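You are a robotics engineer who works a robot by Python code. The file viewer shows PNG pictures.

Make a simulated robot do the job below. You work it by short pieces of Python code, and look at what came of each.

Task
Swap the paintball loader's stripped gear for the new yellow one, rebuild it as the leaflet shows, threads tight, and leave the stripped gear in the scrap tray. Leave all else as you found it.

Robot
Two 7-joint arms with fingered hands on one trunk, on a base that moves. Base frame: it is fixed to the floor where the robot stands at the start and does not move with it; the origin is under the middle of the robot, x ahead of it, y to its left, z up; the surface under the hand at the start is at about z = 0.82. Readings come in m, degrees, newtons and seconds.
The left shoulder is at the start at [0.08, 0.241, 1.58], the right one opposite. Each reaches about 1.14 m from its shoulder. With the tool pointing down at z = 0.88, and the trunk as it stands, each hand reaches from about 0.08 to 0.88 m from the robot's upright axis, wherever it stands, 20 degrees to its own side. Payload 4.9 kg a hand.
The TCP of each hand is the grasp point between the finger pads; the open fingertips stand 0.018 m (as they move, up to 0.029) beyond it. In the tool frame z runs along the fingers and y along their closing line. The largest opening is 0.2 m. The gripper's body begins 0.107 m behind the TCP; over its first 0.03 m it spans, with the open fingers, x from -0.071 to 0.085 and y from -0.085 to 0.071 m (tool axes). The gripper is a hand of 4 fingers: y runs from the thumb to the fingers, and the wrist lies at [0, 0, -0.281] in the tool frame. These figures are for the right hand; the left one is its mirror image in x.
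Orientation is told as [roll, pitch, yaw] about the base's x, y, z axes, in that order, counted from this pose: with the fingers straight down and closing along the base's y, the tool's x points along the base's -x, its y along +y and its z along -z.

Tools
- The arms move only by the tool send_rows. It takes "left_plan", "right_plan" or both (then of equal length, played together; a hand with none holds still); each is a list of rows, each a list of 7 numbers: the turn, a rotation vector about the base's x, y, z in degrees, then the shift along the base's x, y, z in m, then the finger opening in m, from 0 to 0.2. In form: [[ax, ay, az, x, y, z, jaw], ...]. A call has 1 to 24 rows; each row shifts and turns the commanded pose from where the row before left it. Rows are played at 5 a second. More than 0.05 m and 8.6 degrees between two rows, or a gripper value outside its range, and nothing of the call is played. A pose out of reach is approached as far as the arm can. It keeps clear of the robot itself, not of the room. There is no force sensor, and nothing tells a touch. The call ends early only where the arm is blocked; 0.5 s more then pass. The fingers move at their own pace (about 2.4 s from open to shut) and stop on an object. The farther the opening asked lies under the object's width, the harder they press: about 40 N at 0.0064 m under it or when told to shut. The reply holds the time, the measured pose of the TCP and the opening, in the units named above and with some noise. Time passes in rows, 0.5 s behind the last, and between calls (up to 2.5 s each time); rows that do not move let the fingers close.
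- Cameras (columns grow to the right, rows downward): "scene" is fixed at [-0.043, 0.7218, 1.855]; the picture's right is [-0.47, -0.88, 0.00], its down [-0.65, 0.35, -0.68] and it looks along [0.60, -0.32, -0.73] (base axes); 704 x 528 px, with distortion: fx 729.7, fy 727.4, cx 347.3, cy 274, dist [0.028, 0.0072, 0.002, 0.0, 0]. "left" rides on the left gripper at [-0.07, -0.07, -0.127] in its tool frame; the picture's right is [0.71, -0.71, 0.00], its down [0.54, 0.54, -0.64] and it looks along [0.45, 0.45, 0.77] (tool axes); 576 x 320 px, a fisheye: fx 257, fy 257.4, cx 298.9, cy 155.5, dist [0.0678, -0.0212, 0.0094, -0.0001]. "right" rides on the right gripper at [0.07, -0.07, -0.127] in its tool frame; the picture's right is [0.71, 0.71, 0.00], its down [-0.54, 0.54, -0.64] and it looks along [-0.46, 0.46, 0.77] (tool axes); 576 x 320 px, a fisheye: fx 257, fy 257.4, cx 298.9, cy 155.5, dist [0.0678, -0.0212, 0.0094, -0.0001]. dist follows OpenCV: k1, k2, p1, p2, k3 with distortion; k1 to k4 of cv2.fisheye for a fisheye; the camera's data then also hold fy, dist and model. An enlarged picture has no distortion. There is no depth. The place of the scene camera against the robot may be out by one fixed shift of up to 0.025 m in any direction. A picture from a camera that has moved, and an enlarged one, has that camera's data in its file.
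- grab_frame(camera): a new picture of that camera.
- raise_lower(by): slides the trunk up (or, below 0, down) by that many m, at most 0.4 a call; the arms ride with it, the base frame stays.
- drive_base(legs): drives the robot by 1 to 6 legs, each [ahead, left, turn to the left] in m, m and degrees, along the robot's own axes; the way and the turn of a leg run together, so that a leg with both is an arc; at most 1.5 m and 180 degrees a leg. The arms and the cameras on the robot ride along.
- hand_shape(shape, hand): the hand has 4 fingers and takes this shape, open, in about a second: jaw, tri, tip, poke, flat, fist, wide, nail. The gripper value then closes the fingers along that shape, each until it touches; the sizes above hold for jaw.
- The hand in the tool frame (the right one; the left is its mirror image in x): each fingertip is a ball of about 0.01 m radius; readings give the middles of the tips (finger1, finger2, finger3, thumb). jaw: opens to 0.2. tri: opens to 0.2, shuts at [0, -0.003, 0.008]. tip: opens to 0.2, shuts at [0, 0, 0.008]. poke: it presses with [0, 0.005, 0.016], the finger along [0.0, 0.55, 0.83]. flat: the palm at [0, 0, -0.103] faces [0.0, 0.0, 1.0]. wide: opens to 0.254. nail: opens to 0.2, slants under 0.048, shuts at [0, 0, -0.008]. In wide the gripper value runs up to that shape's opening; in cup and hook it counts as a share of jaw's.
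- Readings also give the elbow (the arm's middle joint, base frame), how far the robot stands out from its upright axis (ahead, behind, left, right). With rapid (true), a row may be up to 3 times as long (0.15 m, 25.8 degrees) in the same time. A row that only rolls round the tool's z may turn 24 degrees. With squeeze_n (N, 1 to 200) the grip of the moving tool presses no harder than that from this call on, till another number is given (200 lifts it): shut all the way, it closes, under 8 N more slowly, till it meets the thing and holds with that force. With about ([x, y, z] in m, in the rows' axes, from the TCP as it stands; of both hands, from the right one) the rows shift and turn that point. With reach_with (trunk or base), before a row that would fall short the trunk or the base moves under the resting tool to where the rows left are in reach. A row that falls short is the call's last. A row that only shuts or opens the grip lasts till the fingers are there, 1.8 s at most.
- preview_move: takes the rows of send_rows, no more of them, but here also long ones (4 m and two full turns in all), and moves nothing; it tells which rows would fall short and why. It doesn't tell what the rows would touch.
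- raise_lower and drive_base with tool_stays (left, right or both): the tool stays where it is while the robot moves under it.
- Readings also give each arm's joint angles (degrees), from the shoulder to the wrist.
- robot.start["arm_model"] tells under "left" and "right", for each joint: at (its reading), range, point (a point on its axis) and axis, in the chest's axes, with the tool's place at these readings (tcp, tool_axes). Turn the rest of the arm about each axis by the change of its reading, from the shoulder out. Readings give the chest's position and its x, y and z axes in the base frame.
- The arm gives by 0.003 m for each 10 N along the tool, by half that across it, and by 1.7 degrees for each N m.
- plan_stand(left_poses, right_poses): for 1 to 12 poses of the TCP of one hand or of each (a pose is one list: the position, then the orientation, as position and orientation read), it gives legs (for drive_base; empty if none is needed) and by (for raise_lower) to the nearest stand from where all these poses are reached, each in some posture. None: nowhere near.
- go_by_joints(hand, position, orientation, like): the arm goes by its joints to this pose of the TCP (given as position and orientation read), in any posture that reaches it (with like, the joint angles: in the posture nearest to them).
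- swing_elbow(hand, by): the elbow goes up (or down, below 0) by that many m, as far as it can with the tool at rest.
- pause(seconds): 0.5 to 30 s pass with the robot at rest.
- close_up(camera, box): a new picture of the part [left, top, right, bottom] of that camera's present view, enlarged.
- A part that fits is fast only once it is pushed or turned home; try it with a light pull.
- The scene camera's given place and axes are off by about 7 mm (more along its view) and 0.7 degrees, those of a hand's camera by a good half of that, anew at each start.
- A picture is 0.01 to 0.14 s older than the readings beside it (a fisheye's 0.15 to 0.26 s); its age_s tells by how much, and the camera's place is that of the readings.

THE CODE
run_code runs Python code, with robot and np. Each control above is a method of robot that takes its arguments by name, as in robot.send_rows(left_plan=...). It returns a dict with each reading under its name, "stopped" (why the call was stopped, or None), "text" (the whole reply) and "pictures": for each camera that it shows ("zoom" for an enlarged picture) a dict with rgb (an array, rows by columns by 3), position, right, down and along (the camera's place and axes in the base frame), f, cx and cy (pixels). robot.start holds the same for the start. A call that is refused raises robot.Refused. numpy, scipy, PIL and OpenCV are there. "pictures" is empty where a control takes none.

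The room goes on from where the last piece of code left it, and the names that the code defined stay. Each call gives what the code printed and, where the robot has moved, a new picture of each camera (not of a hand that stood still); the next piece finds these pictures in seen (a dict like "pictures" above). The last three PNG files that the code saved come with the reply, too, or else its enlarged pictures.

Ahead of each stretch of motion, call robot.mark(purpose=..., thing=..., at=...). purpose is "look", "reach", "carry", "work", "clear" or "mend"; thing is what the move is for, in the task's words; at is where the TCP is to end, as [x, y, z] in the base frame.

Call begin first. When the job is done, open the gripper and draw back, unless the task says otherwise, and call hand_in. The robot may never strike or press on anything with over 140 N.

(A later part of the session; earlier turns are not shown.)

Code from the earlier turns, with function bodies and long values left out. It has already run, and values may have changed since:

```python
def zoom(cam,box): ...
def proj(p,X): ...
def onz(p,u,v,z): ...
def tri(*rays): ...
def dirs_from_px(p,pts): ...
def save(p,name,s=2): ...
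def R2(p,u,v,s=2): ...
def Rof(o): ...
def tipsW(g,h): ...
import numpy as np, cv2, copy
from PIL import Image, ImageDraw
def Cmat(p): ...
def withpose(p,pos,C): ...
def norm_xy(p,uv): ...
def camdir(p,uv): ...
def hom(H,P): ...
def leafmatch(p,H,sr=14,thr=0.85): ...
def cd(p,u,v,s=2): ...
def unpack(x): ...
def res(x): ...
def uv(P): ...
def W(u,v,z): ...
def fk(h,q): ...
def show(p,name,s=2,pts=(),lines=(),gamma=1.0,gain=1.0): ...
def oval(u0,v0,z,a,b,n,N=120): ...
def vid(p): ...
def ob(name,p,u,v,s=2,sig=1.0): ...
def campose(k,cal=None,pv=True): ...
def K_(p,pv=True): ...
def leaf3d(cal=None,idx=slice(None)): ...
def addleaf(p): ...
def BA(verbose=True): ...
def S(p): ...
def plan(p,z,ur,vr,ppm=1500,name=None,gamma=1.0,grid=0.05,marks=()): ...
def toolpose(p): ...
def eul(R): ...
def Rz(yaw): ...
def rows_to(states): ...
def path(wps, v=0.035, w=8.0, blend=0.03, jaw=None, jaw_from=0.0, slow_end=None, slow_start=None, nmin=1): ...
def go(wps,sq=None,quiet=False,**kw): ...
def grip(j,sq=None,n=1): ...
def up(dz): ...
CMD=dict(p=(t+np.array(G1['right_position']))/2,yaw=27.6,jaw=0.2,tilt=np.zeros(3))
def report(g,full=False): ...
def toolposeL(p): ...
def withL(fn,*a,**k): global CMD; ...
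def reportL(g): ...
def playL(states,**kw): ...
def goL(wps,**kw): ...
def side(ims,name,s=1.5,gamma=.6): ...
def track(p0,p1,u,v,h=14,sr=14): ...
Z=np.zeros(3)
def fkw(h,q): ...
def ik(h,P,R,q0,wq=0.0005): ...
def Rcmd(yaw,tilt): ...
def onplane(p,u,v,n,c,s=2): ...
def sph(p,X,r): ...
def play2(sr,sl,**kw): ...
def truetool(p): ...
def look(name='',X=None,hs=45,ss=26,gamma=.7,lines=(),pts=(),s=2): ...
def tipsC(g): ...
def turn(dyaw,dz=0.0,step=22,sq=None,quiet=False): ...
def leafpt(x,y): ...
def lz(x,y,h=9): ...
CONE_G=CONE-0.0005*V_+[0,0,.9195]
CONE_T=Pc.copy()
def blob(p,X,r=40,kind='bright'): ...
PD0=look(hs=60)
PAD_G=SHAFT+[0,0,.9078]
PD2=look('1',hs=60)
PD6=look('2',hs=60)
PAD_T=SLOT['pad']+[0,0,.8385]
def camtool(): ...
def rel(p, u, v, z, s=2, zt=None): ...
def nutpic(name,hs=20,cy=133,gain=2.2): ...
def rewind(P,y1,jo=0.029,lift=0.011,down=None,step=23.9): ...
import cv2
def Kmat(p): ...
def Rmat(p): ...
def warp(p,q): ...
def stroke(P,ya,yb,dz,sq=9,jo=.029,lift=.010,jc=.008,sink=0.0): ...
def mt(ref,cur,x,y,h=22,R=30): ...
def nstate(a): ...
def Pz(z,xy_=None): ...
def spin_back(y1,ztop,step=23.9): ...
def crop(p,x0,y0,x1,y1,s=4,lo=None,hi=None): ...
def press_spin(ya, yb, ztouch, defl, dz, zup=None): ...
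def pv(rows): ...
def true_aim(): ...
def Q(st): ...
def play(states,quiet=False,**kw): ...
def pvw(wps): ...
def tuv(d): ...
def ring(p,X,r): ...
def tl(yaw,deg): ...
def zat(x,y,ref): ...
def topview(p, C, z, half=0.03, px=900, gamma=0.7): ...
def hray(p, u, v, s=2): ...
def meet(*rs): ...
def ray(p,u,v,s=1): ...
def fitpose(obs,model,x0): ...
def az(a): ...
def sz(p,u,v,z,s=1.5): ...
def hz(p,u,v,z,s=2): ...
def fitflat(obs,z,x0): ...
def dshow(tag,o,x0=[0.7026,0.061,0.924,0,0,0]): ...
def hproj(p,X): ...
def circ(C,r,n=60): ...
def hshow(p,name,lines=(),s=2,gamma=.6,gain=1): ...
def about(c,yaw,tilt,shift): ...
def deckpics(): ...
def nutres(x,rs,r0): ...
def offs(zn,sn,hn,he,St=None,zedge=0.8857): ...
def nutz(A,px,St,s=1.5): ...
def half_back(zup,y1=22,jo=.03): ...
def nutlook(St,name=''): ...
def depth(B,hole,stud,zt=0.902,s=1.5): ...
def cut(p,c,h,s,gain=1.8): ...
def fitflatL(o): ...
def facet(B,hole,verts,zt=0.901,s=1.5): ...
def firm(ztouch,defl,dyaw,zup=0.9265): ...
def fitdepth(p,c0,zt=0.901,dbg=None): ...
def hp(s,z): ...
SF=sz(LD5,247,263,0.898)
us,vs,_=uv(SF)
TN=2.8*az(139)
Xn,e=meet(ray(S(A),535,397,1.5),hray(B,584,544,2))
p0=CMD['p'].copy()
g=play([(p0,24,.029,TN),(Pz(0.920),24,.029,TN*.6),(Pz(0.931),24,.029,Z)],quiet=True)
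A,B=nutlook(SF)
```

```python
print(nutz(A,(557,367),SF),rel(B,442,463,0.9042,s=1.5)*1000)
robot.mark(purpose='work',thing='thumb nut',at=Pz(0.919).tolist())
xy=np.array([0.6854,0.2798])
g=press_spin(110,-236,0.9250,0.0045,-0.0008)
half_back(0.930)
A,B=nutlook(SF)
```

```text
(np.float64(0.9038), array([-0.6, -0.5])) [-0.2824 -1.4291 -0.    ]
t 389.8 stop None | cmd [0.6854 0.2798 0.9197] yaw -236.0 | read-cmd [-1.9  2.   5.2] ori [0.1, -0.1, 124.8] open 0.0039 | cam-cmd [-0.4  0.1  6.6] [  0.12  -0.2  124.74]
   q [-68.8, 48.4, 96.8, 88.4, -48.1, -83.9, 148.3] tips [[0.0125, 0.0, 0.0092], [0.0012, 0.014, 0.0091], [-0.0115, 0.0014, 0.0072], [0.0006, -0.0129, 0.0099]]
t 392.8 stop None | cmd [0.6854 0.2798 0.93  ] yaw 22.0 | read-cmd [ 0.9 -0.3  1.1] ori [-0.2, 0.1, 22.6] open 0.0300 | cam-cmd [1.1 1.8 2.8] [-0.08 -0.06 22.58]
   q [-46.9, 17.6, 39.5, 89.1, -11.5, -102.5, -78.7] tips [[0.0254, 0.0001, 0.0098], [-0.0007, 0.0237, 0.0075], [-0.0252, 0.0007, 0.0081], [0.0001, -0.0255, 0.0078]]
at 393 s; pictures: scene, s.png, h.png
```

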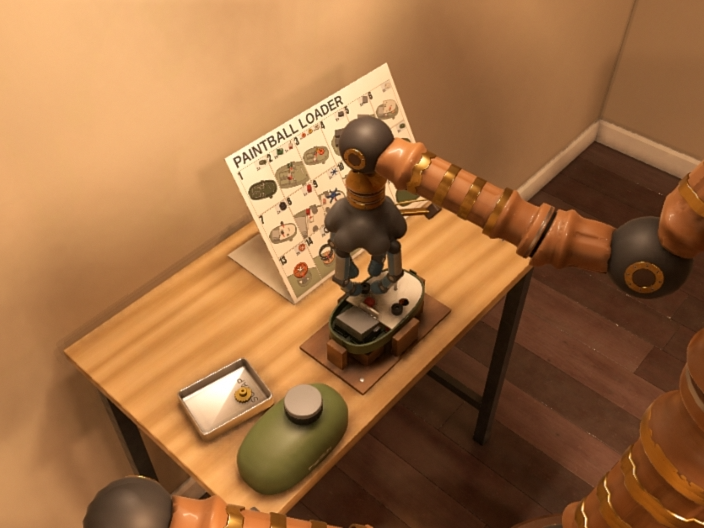

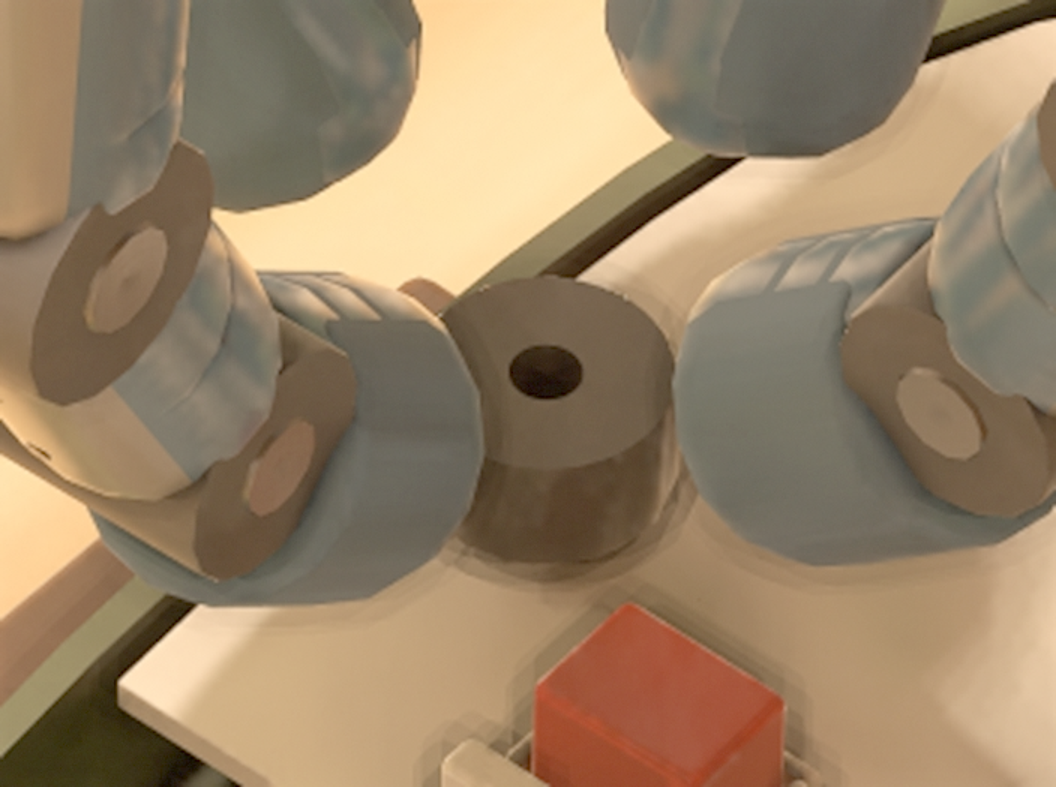

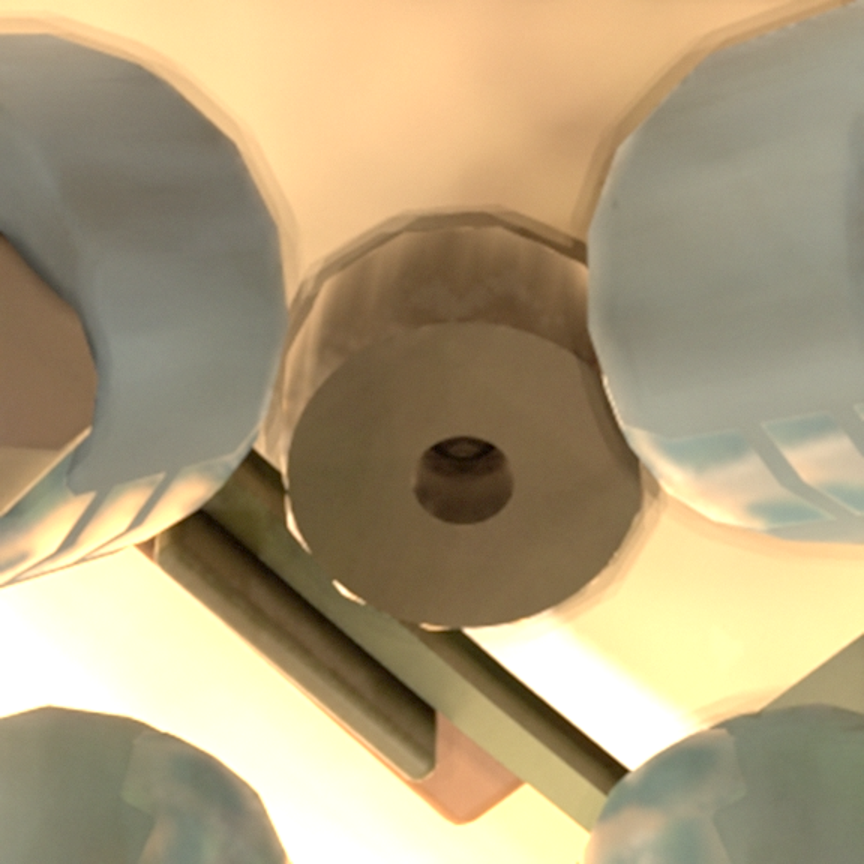

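```python
for zt in (0.9245,0.9237,0.9229):
    g=press_spin(110,-236,zt,0.0045,-0.0008)
half_back(0.9275)
A,B=nutlook(SF);FA1,FH1=A,B
```

```text
t 398.2 stop None | cmd [0.6854 0.2798 0.9192] yaw -236.0 | read-cmd [1.8 0.3 3.1] ori [0.0, -0.1, 124.7] open 0.0070 | cam-cmd [1.9 0.3 4. ] [  0.01  -0.08 124.56]
   q [-69.0, 47.2, 95.9, 88.3, -46.9, -84.5, 149.3] tips [[0.0097, -0.0019, 0.0073], [0.0001, 0.0079, 0.0054], [-0.01, -0.0007, 0.0059], [-0.0001, -0.0106, 0.0053]]
t 406.0 stop None | cmd [0.6854 0.2798 0.9184] yaw -236.0 | read-cmd [ 1.  -1.3  1.5] ori [-0.2, 0.0, 124.8] open 0.0073 | cam-cmd [1.4 0.  4.9] [ -0.1   -0.09 124.75]
   q [-69.0, 46.6, 95.3, 88.2, -46.2, -84.7, 149.5] tips [[0.0093, -0.0015, 0.0068], [0.0003, 0.0079, 0.0059], [-0.0096, -0.0007, 0.0061], [-0.0001, -0.0106, 0.0053]]
t 413.6 stop None | cmd [0.6854 0.2798 0.9176] yaw -236.0 | read-cmd [-1.1  1.8  3.5] ori [-0.1, -0.1, 124.8] open 0.0042 | cam-cmd [-0.6  1.7  4. ] [ -0.19  -0.2  124.74]
   q [-69.3, 46.1, 95.0, 88.2, -45.8, -85.1, 150.0] tips [[0.0118, 0.0004, 0.0087], [0.001, 0.0135, 0.0095], [-0.0114, 0.001, 0.0077], [-0.0004, -0.0124, 0.0085]]
t 416.5 stop None | cmd [0.6854 0.2798 0.9275] yaw 22.0 | read-cmd [-0.7 -0.3 -0.4] ori [-0.4, 0.0, 22.5] open 0.0300 | cam-cmd [ 0.1 -0.1  1.4] [-0.38  0.02 22.46]
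   q [-45.4, 17.0, 37.4, 88.8, -10.8, -102.2, -77.8] tips [[0.0249, -0.0008, 0.009], [-0.0001, 0.025, 0.0082], [-0.0253, 0.0003, 0.008], [0.0003, -0.0255, 0.0087]]
at 417 s; pictures: scene, right, s.png, h.png
```

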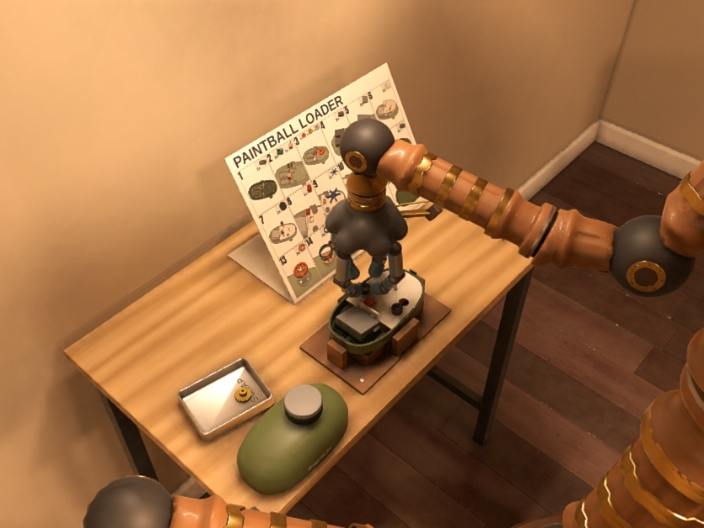

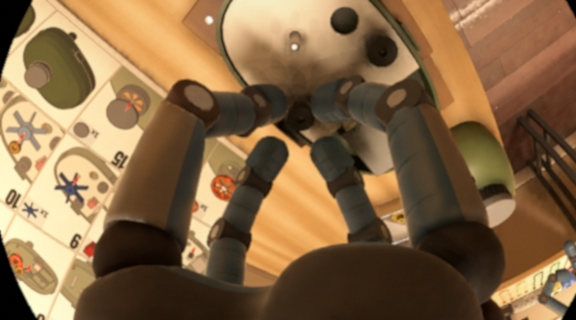

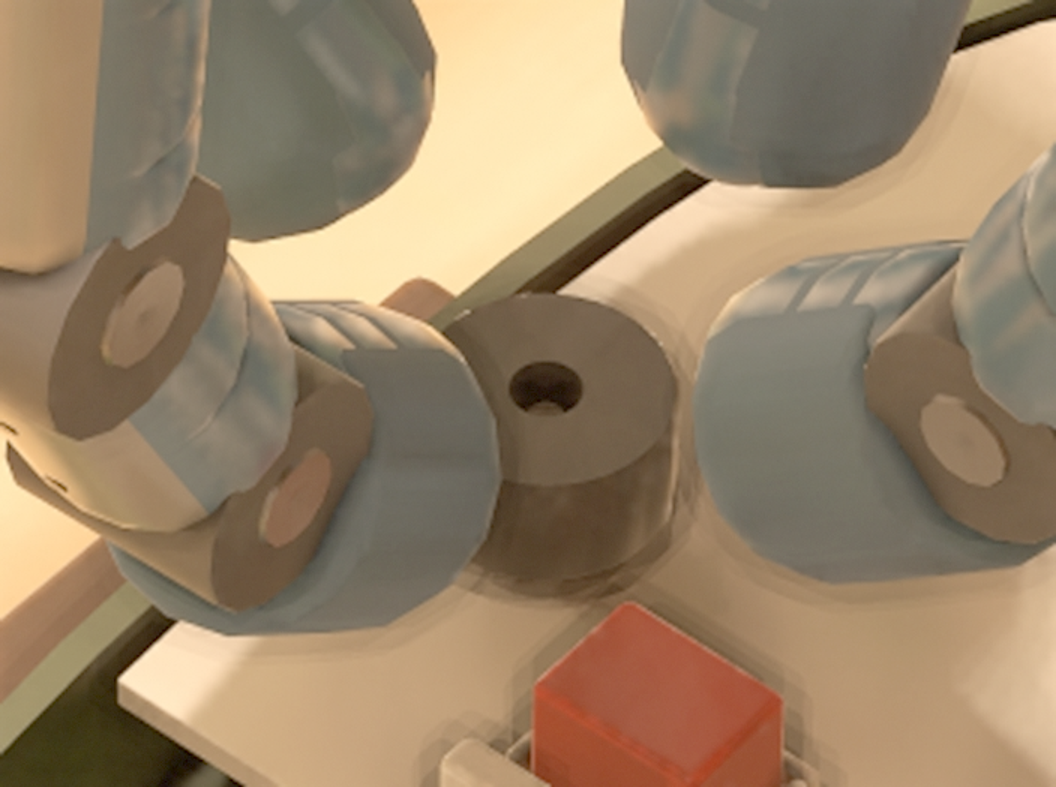

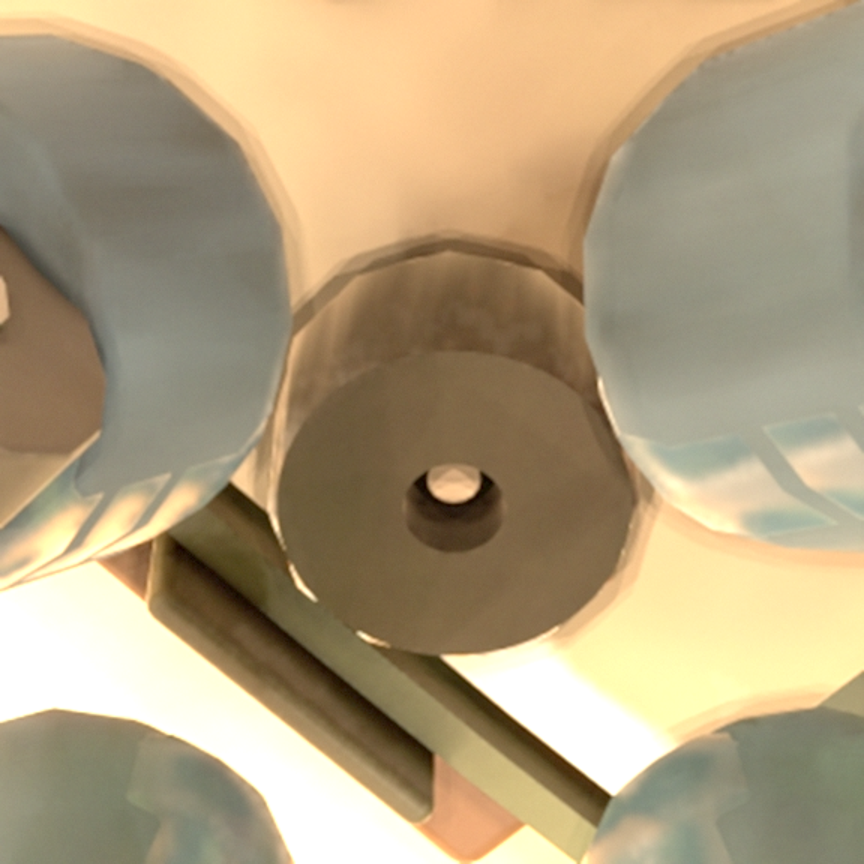

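```python
print(fitdepth(FH1,(454/1.5,508/1.5)),facet(FH1,(454,508),[(360,274),(448,250),(536,267)]))
print(rel(FH1,454,508,0.9013,s=1.5)*1000)
```

```text
(np.float64(3.16), 'rh 2.86 rs 1.47', np.float64(0.008), np.float64(0.003), 'tan 0.624') [(np.float64(-101.4), np.float64(10.4)), (np.float64(-130.4), np.float64(10.5)), (np.float64(-158.6), np.float64(10.5))]
[ 0.0361  1.1983 -0.    ]
at 417 s; pictures: none, as the robot has not moved
```

```python
robot.mark(purpose='work',thing='thumb nut',at=Pz(0.909).tolist())
xy=np.array([0.6853,0.2802]);y=22.
st=[(Pz(0.9265),y,.004,Z),(Pz(0.921),y,.004,Z),(Pz(0.917),y,.004,Z)]
for k in range(7): y-=22;st.append((Pz(0.917),y,.004,Z))
for z in (0.9143,0.9116,0.909): y-=8;st.append((Pz(z),y,.004,Z))
for k in range(6): y-=13.2;st.append((Pz(0.909),y,.004,Z))
g=play(st,quiet=True,squeeze_n=40);report(g);y1=CMD['yaw']
robot.mark(purpose='clear',thing='thumb nut',at=Pz(0.9265).tolist())
g=play([(Pz(0.9175),y1,.004,Z),(Pz(0.9175),y1,.031,Z),(Pz(0.9225),y1,.031,Z),(Pz(0.9265),y1,.031,Z)],quiet=True);report(g)
A,B=nutlook(SF);FA2,FH2=A,B
```

```text
t 420.8 stop None | cmd [0.6853 0.2802 0.909 ] yaw -235.2 | read-cmd [-1.4  1.3 10.7] ori [0.2, 0.3, 125.6] open 0.0073 | cam-cmd [-0.8 -0.3 12.2] [  0.14   0.33 125.55]
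   q [-69.0, 45.4, 93.9, 87.2, -45.7, -85.3, 150.4] tips [[0.0117, 0.0005, 0.006], [0.0005, 0.0111, 0.0069], [-0.0108, -0.0001, 0.0068], [0.0006, -0.0092, 0.0067]]
t 422.7 stop None | cmd [0.6853 0.2802 0.9265] yaw -235.2 | read-cmd [-0.3  0.4  0.4] ori [-0.1, 0.1, 125.1] open 0.0313 | cam-cmd [-0.2  0.8  0.9] [ -0.09   0.06 125.08]
   q [-69.6, 45.7, 94.1, 88.8, -45.5, -85.9, 150.1] tips [[0.0242, -0.0005, 0.0084], [-0.0007, 0.0249, 0.0078], [-0.0253, 0.0005, 0.0074], [0.0003, -0.024, 0.0082]]
at 423 s; pictures: scene, right, s.png, h.png
```

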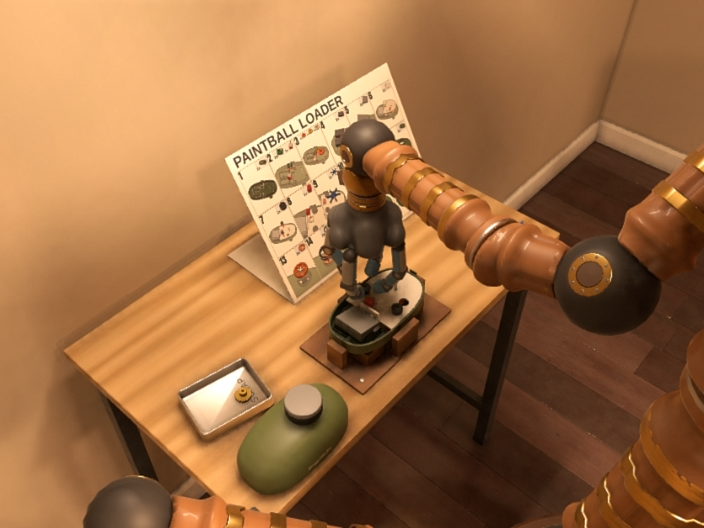

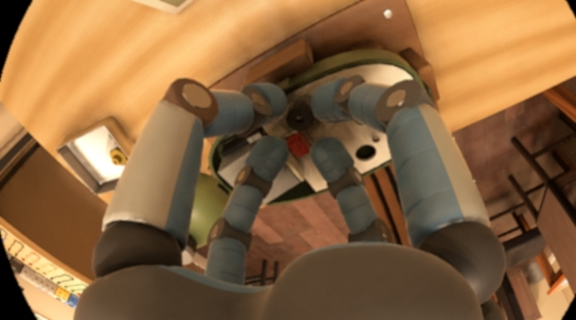

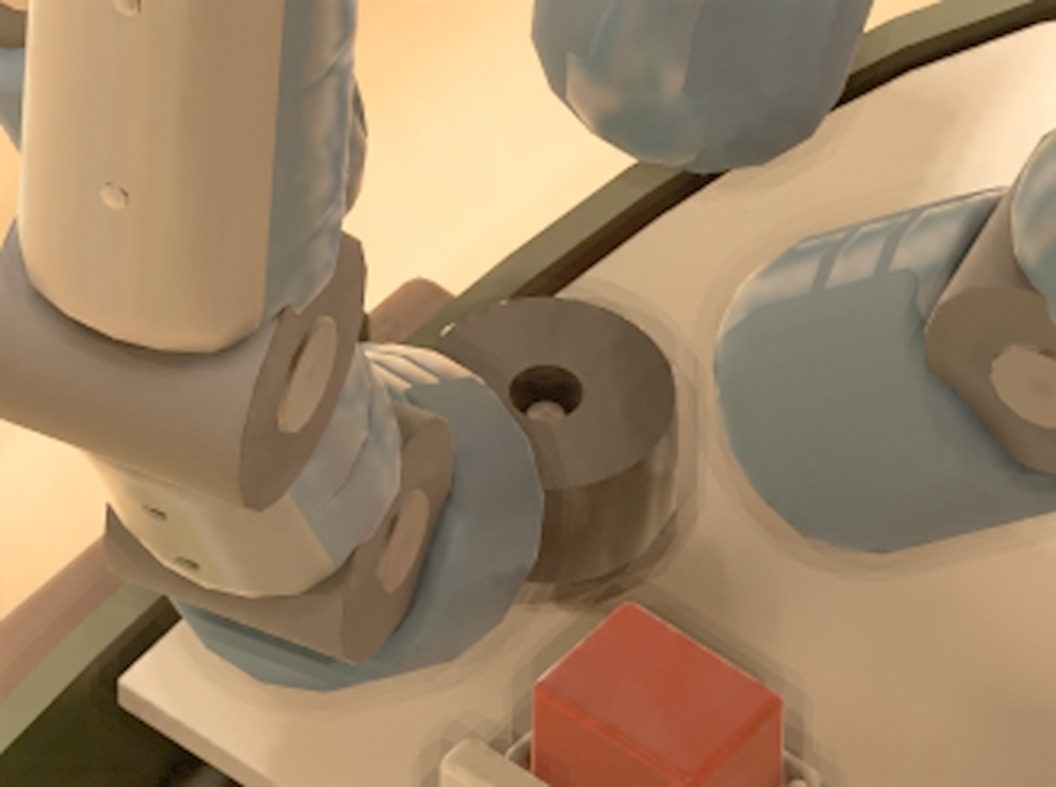

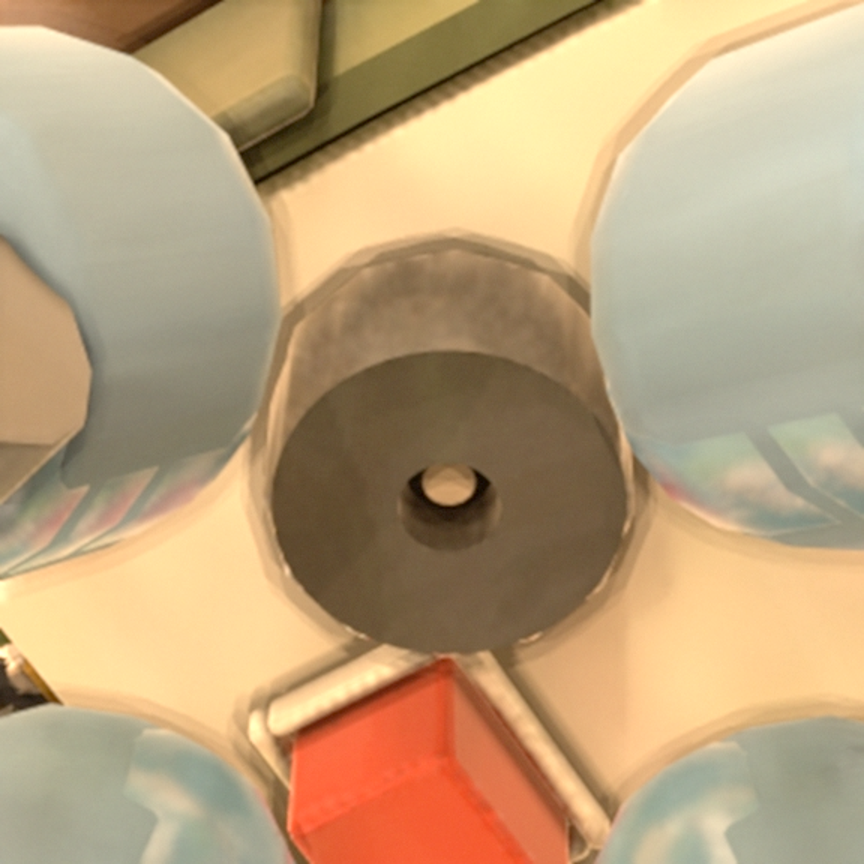

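```python
print(fitdepth(FH2,(449/1.5,507/1.5)),facet(FH2,(449,507),[(365,266),(455,247),(542,272)]))
for i in range(2):
    b=zoom('right',[299-17,114-17,299+17,114+17]);print('again',fitdepth(b,(449/1.5,507/1.5)))
show(K_(b),'h.png',s=1,gamma=.6)
```

```text
(np.float64(2.703), 'rh 2.82 rs 1.46', np.float64(0.025), np.float64(0.006), 'tan 0.628') [(np.float64(-2.4), np.float64(10.4)), (np.float64(-31.3), np.float64(10.5)), (np.float64(-59.9), np.float64(10.3))]
again (np.float64(2.721), 'rh 2.82 rs 1.46', np.float64(0.025), np.float64(0.006), 'tan 0.628')
again (np.float64(2.722), 'rh 2.81 rs 1.46', np.float64(0.037), np.float64(0.005), 'tan 0.628')
at 423 s; pictures: h.png
```

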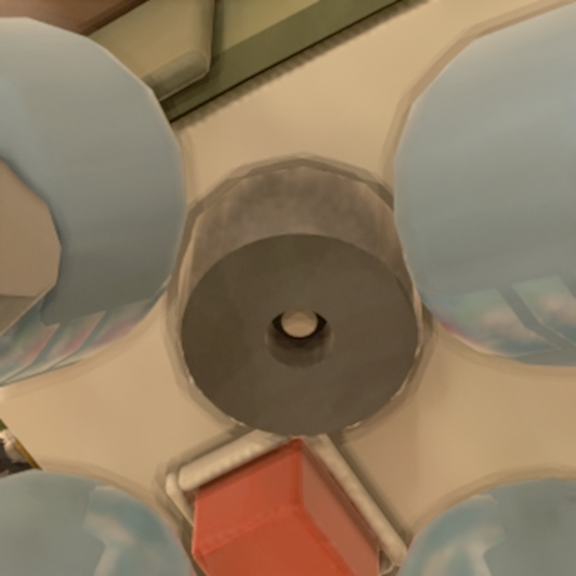

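```python
PS=zoom('scene',[488,212,538,250]);show(S(PS),'ps.png',s=1.5,gamma=.7)
ims=[];names=[]
for n in ['PD0','PD1','PD2','PD3','PD4','PD5','PD6','SH0','SH1']:
    p=globals().get(n)
    ps=[p] if isinstance(p,dict) else [q for q in p if isinstance(q,dict)] if isinstance(p,(tuple,list)) else []
    for q in ps:
        if 'rgb' not in q: continue
        names.append((n,q['rgb'].shape,round(q['f']),np.round(q['position'],3)));im=cv2.resize((np.clip(q['rgb']/255.*1.1,0,1)**.7*255).astype(np.uint8),(380,380));cv2.putText(im,n,(5,25),0,.8,(255,0,255),2);ims.append(im)
for n in names: print(n)
while len(ims)%4: ims.append(np.zeros((380,380,3),np.uint8))
Image.fromarray(np.vstack([np.hstack(ims[i:i+4]) for i in range(0,len(ims),4)])).save('refs.png')
print(PAD_T,uv(PAD_T),PAD_G,uv(PAD_G),CONE_T,uv(CONE_T),CONE_G,uv(CONE_G))
```

```text
('PD0', (525, 704, 3), 7335, array([-0.043,  0.722,  1.855]))
('PD0', (576, 576, 3), 1183, array([0.747, 0.284, 1.056]))
('PD1', (525, 704, 3), 7335, array([-0.043,  0.722,  1.855]))
('PD1', (576, 576, 3), 1183, array([0.747, 0.284, 1.037]))
('PD2', (525, 704, 3), 7335, array([-0.043,  0.722,  1.855]))
('PD2', (576, 576, 3), 1183, array([0.747, 0.285, 1.038]))
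('PD3', (525, 704, 3), 7335, array([-0.043,  0.722,  1.855]))
('PD3', (576, 576, 3), 1183, array([0.748, 0.284, 1.041]))
('PD4', (525, 704, 3), 7335, array([-0.043,  0.722,  1.855]))
('PD4', (576, 576, 3), 1183, array([ 0.818, -0.041,  0.972]))
('PD5', (525, 704, 3), 7346, array([-0.043,  0.722,  1.855]))
('PD5', (576, 576, 3), 1183, array([ 0.818, -0.041,  0.97 ]))
('PD6', (525, 704, 3), 7346, array([-0.043,  0.722,  1.855]))
('PD6', (576, 576, 3), 1183, array([ 0.818, -0.043,  0.967]))
('SH0', (525, 704, 3), 6369, array([-0.043,  0.722,  1.855]))
('SH1', (525, 704, 3), 5300, array([-0.043,  0.722,  1.855]))
[ 0.736  -0.0976  0.8385] [ 0.66   -0.34    0.8385] [0.6661 0.2265 0.9078] [ 0.7035 -0.0113  0.9078] [ 0.8554 -0.0602  0.8378] [ 0.785  -0.345   0.8378] [0.6648 0.2256 0.9195] [ 0.702  -0.0117  0.9195]
at 423 s; pictures: ps.png, refs.png
```

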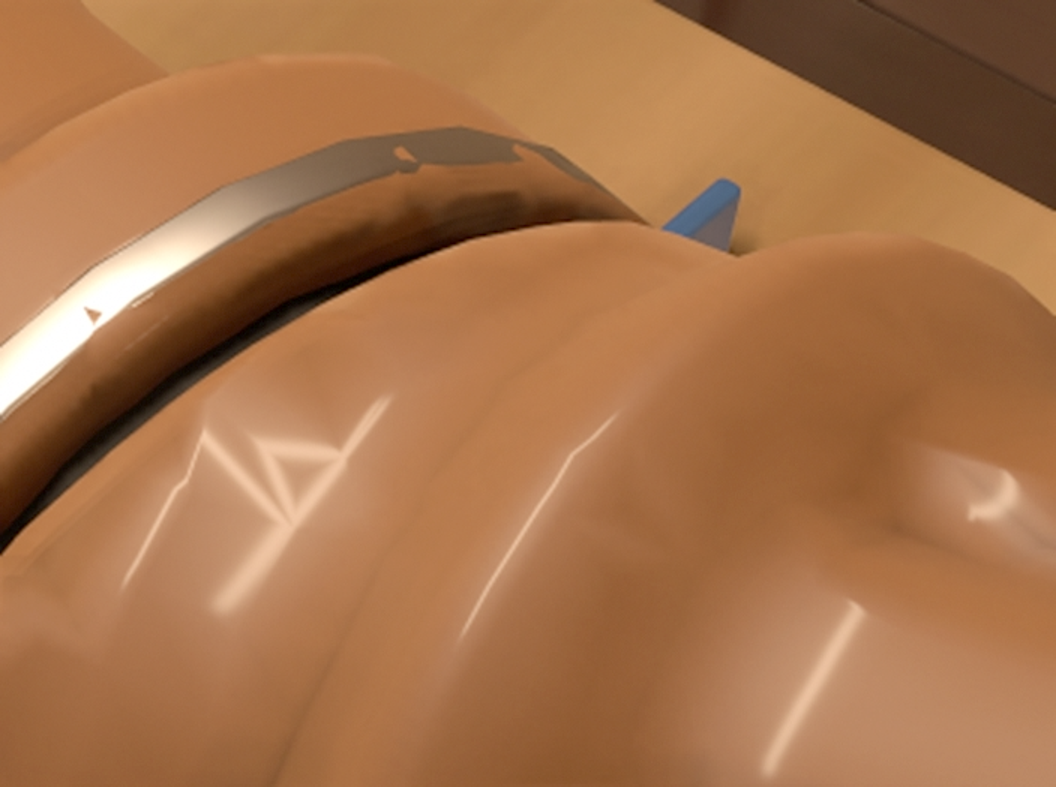

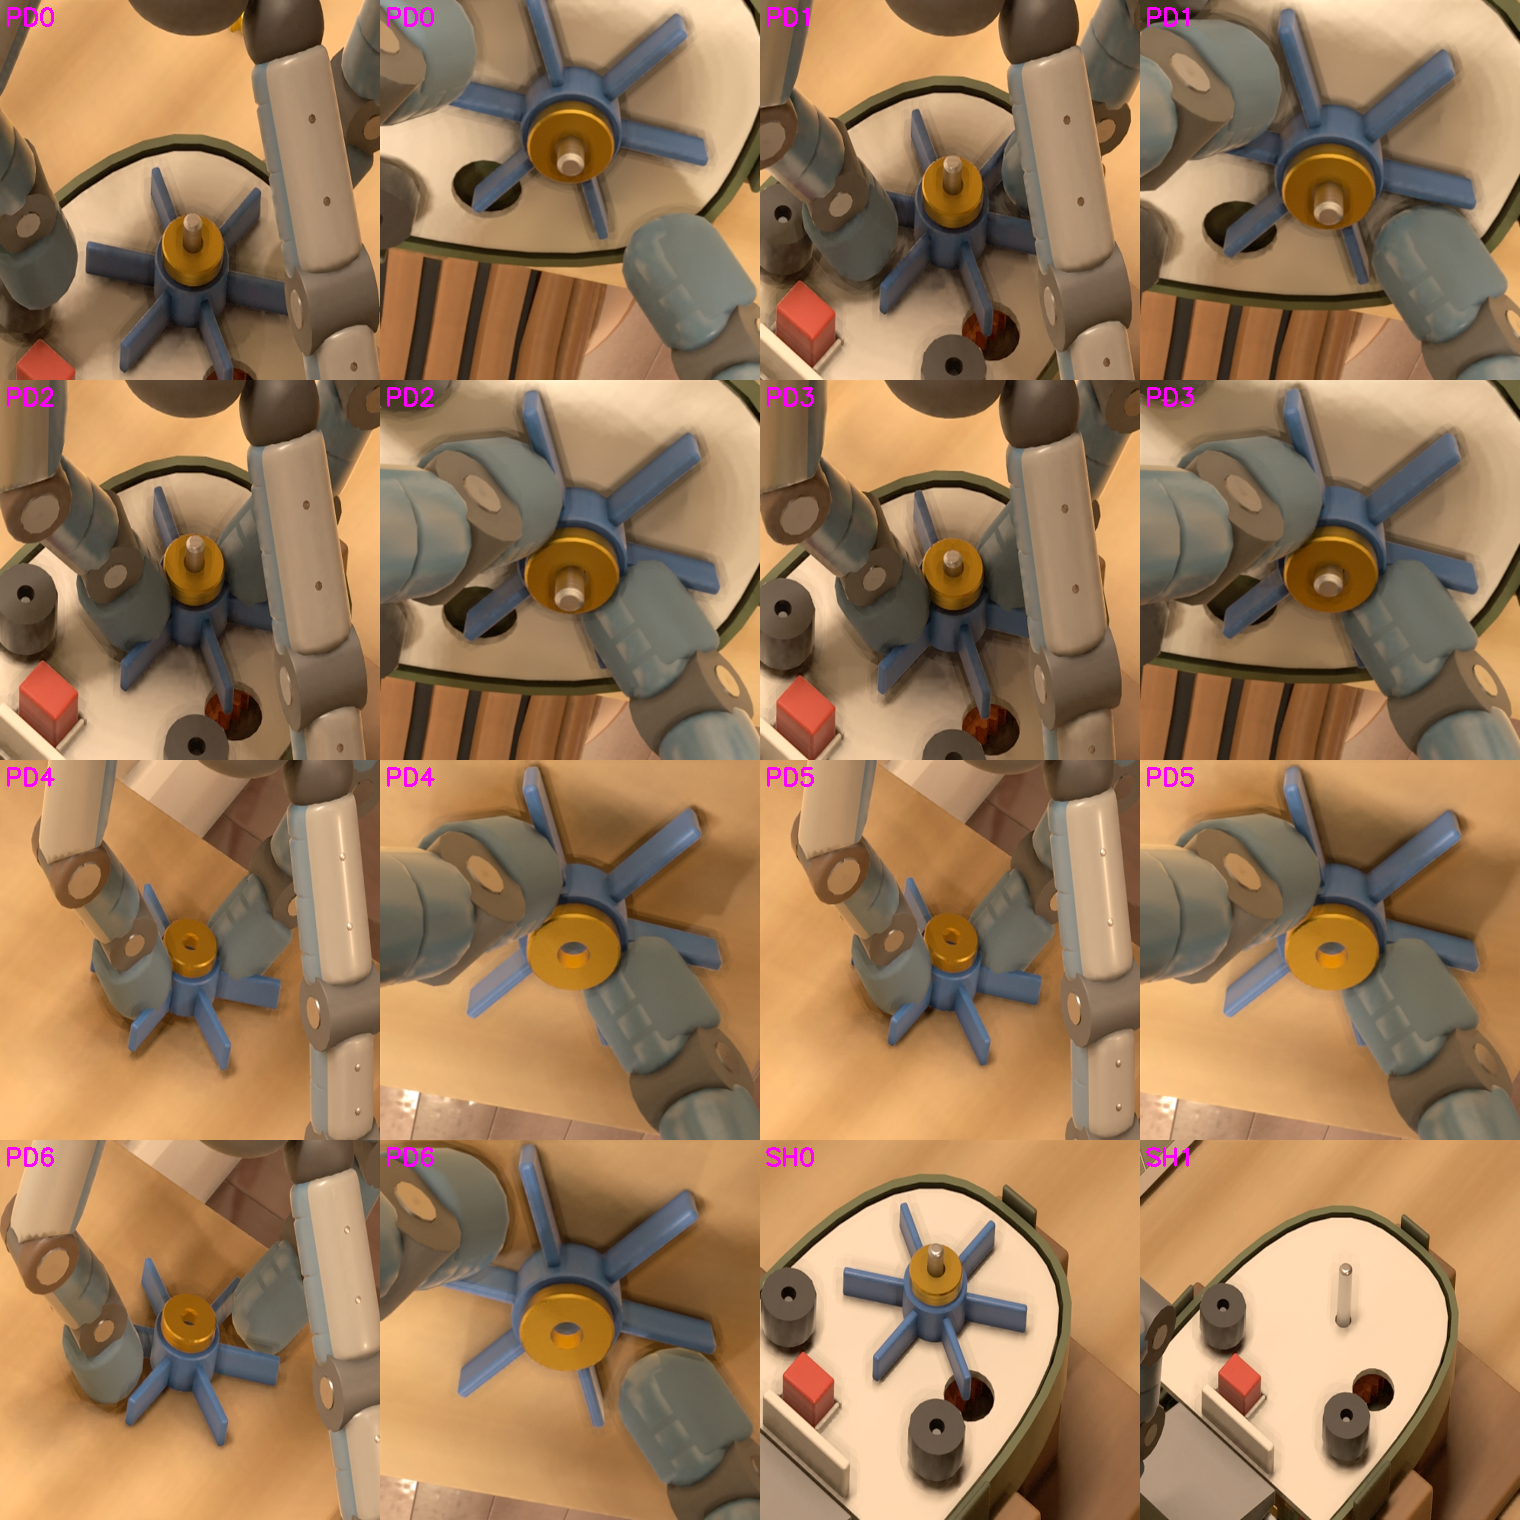

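```python
YPD=-190.3
robot.mark(purpose='reach',thing='blue paddle',at=PAD_T.tolist())
st=path([(W(0.737,0.025,0.945),-233),(W(0.728,0.0,0.958),-228)],v=.03,w=8,blend=.015)
g=play(st,quiet=True)
g=robot.hand_shape(shape='tip',hand='right');CMD['jaw']=0.2
wps=[(W(0.675,-0.25,0.93),-197),(W(0.66,-0.34,0.888),YPD),(W(0.66,-0.34,0.866),YPD)]
st=path(wps,v=.036,w=8,blend=.03,jaw=0.038,jaw_from=0.0)
print(len(st))
g=play(st,quiet=True,squeeze_n=6);report(g)
A,B=look('',X=W(0.66,-0.34,0.835),ss=30,hs=60)
```

```text
12
t 427.7 stop None | cmd [ 0.736  -0.0976  0.866 ] yaw -190.3 | read-cmd [ 0.2 -0.3  0.4] ori [0.2, 0.2, 170.2] open 0.0409 | cam-cmd [ 1.1 -0.7  1. ] [  0.03   0.11 170.16]
   q [-55.4, 16.3, 97.3, 97.9, -16.2, -95.2, 83.7] tips [[0.1414, -0.0002, -0.0101], [-0.0005, 0.0274, 0.0083], [-0.1459, -0.0009, -0.0125], [0.0, -0.0316, 0.0076]]
at 428 s; pictures: scene, right, s.png, h.png
```

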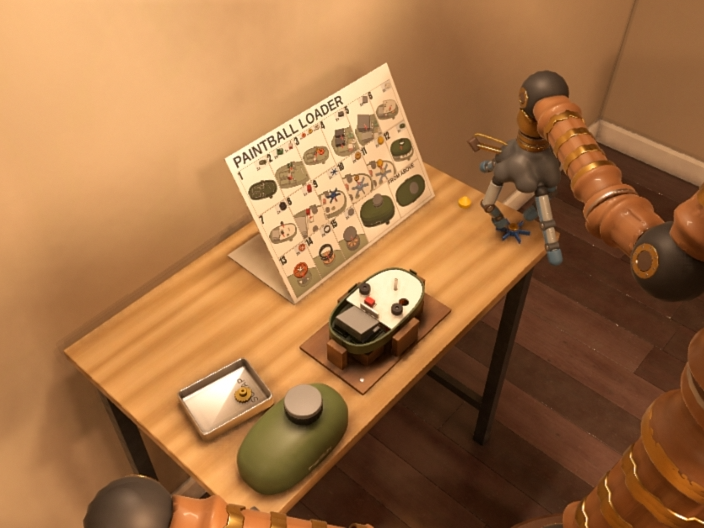

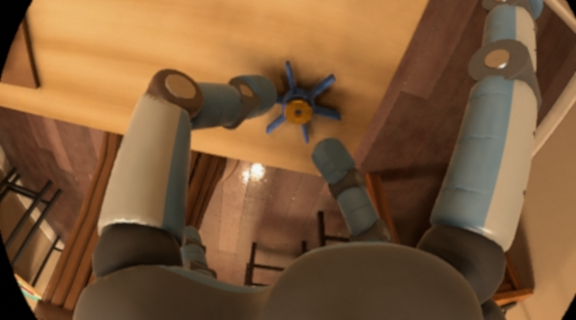

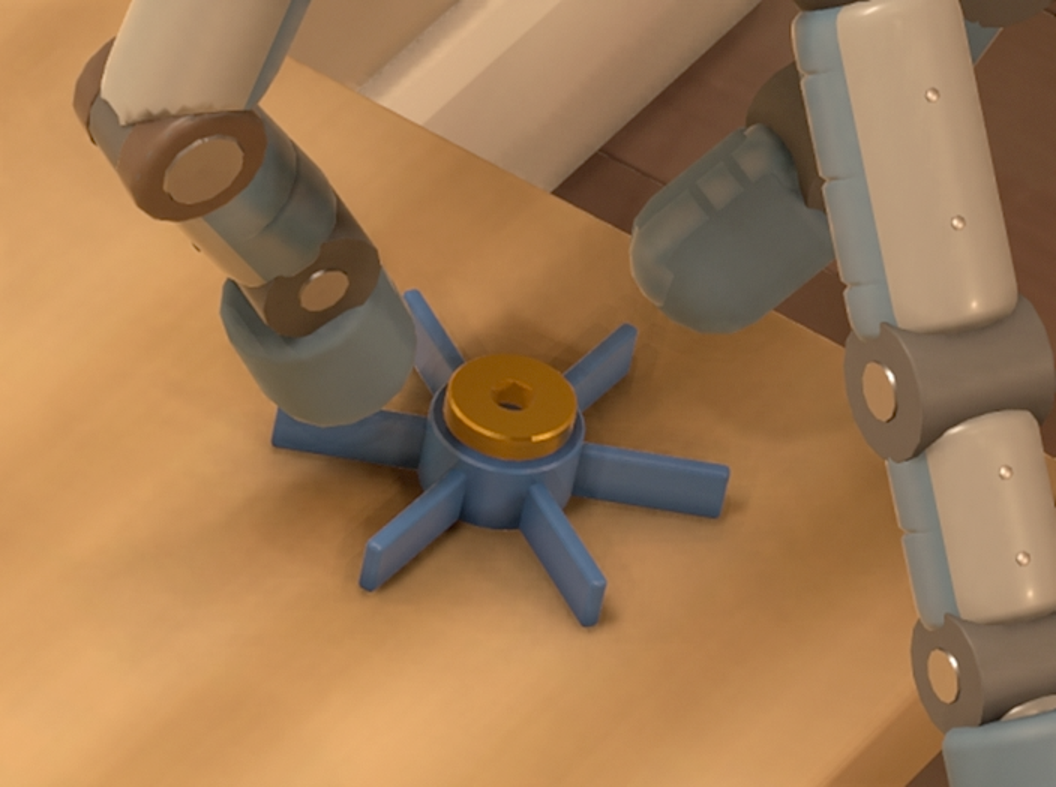

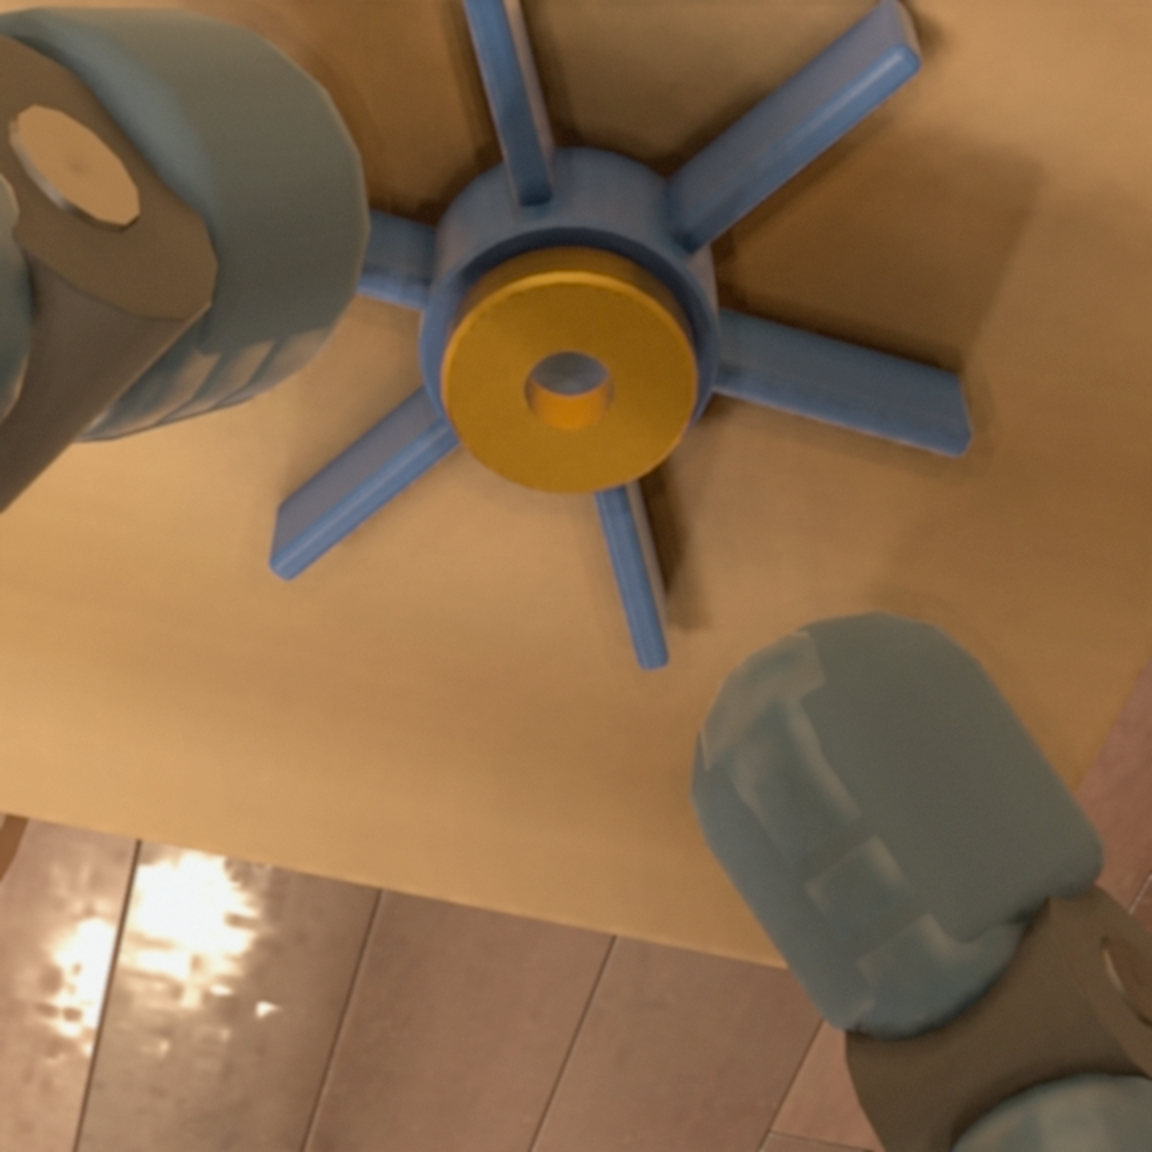

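```python
Xw,e=meet(ray(S(A),512,395,1.5),hray(B,569,391,2));print(uv(Xw),e)
for z in (0.836,0.837,0.838): print(z,tuv(rel(B,569,391,z)))
print('loader: washer top (PD0)',uv(meet(ray(S(PD0[0]),192*704/380,(250)*525/380),ray(K_(PD0[1]),(570-380)*576/380,147*576/380))[0]))
SH2=zoom('scene',[366,262,426,312]);show(S(SH2),'sh2.png',s=1.5,gamma=.8)
```

```text
[ 0.6619 -0.338   0.8369] 0.27651910469514235
0.836 [1.1442 1.6682]
0.837 [1.7242 1.818 ]
0.838 [2.3041 1.9677]
loader: washer top (PD0) [ 0.7026 -0.0101  0.9023]
at 428 s; pictures: sh2.png
```

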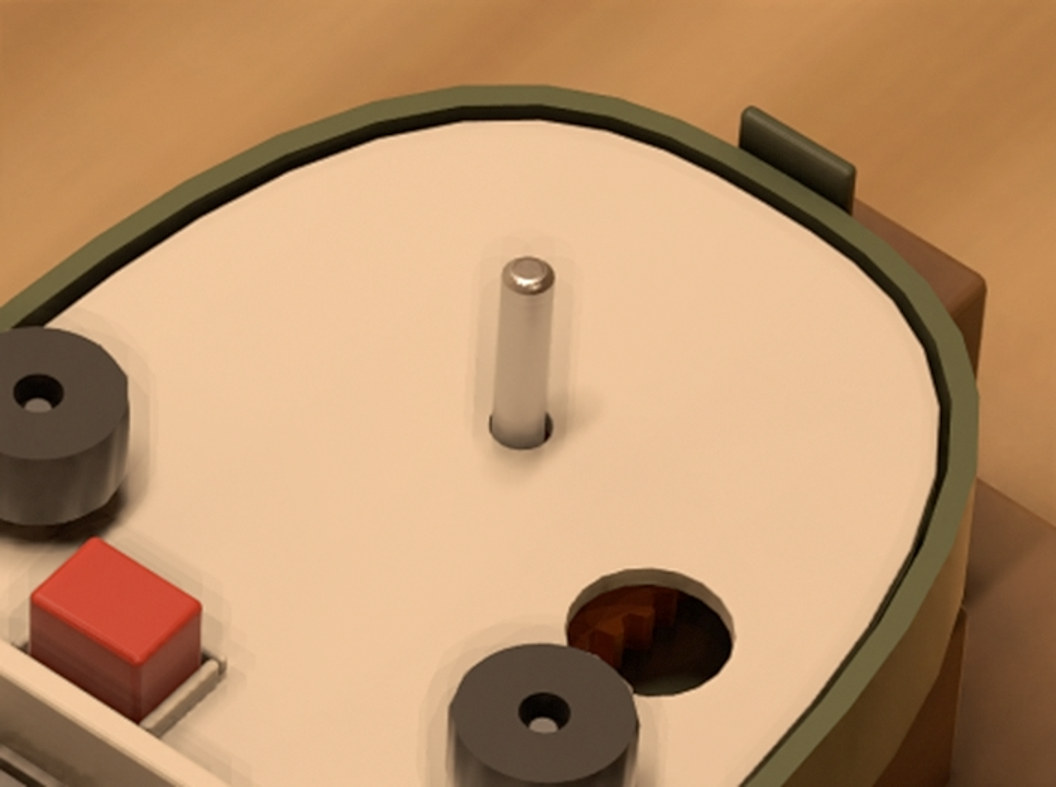

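```python
SH=sz(SH2,528,270,0.912);print(uv(SH))
xy=(CMD['p']+W(0.0016,0.0017,0))[:2]
robot.mark(purpose='reach',thing='blue paddle',at=Pz(0.8395).tolist())
g=play([(Pz(z),YPD,.038,Z) for z in (0.856,0.847,0.8415,0.8395)],quiet=True);report(g)
B1_=zoom('right',[239,75,359,195]);show(K_(B1_),'h0.png',s=1.5,gamma=.7)
show(K_(PD6[1]),'pd6.png',s=1.5,gamma=.7);show(K_(PD2[1]),'pd2.png',s=1.5,gamma=.7)
```

```text
[ 0.7047 -0.0098  0.912 ]
t 429.0 stop None | cmd [ 0.7369 -0.0955  0.8395] yaw -190.3 | read-cmd [ 1.8 -0.1  0.8] ori [0.2, 0.2, 170.2] open 0.0382 | cam-cmd [ 1.1 -0.4  0.8] [  0.11   0.11 170.16]
   q [-55.2, 15.8, 97.1, 94.0, -15.6, -91.6, 84.8] tips [[0.1459, -0.0004, -0.0136], [0.0001, 0.0288, 0.0071], [-0.1445, 0.0007, -0.0118], [-0.0001, -0.0296, 0.0078]]
at 429 s; pictures: scene, right, h0.png, pd6.png, pd2.png
```

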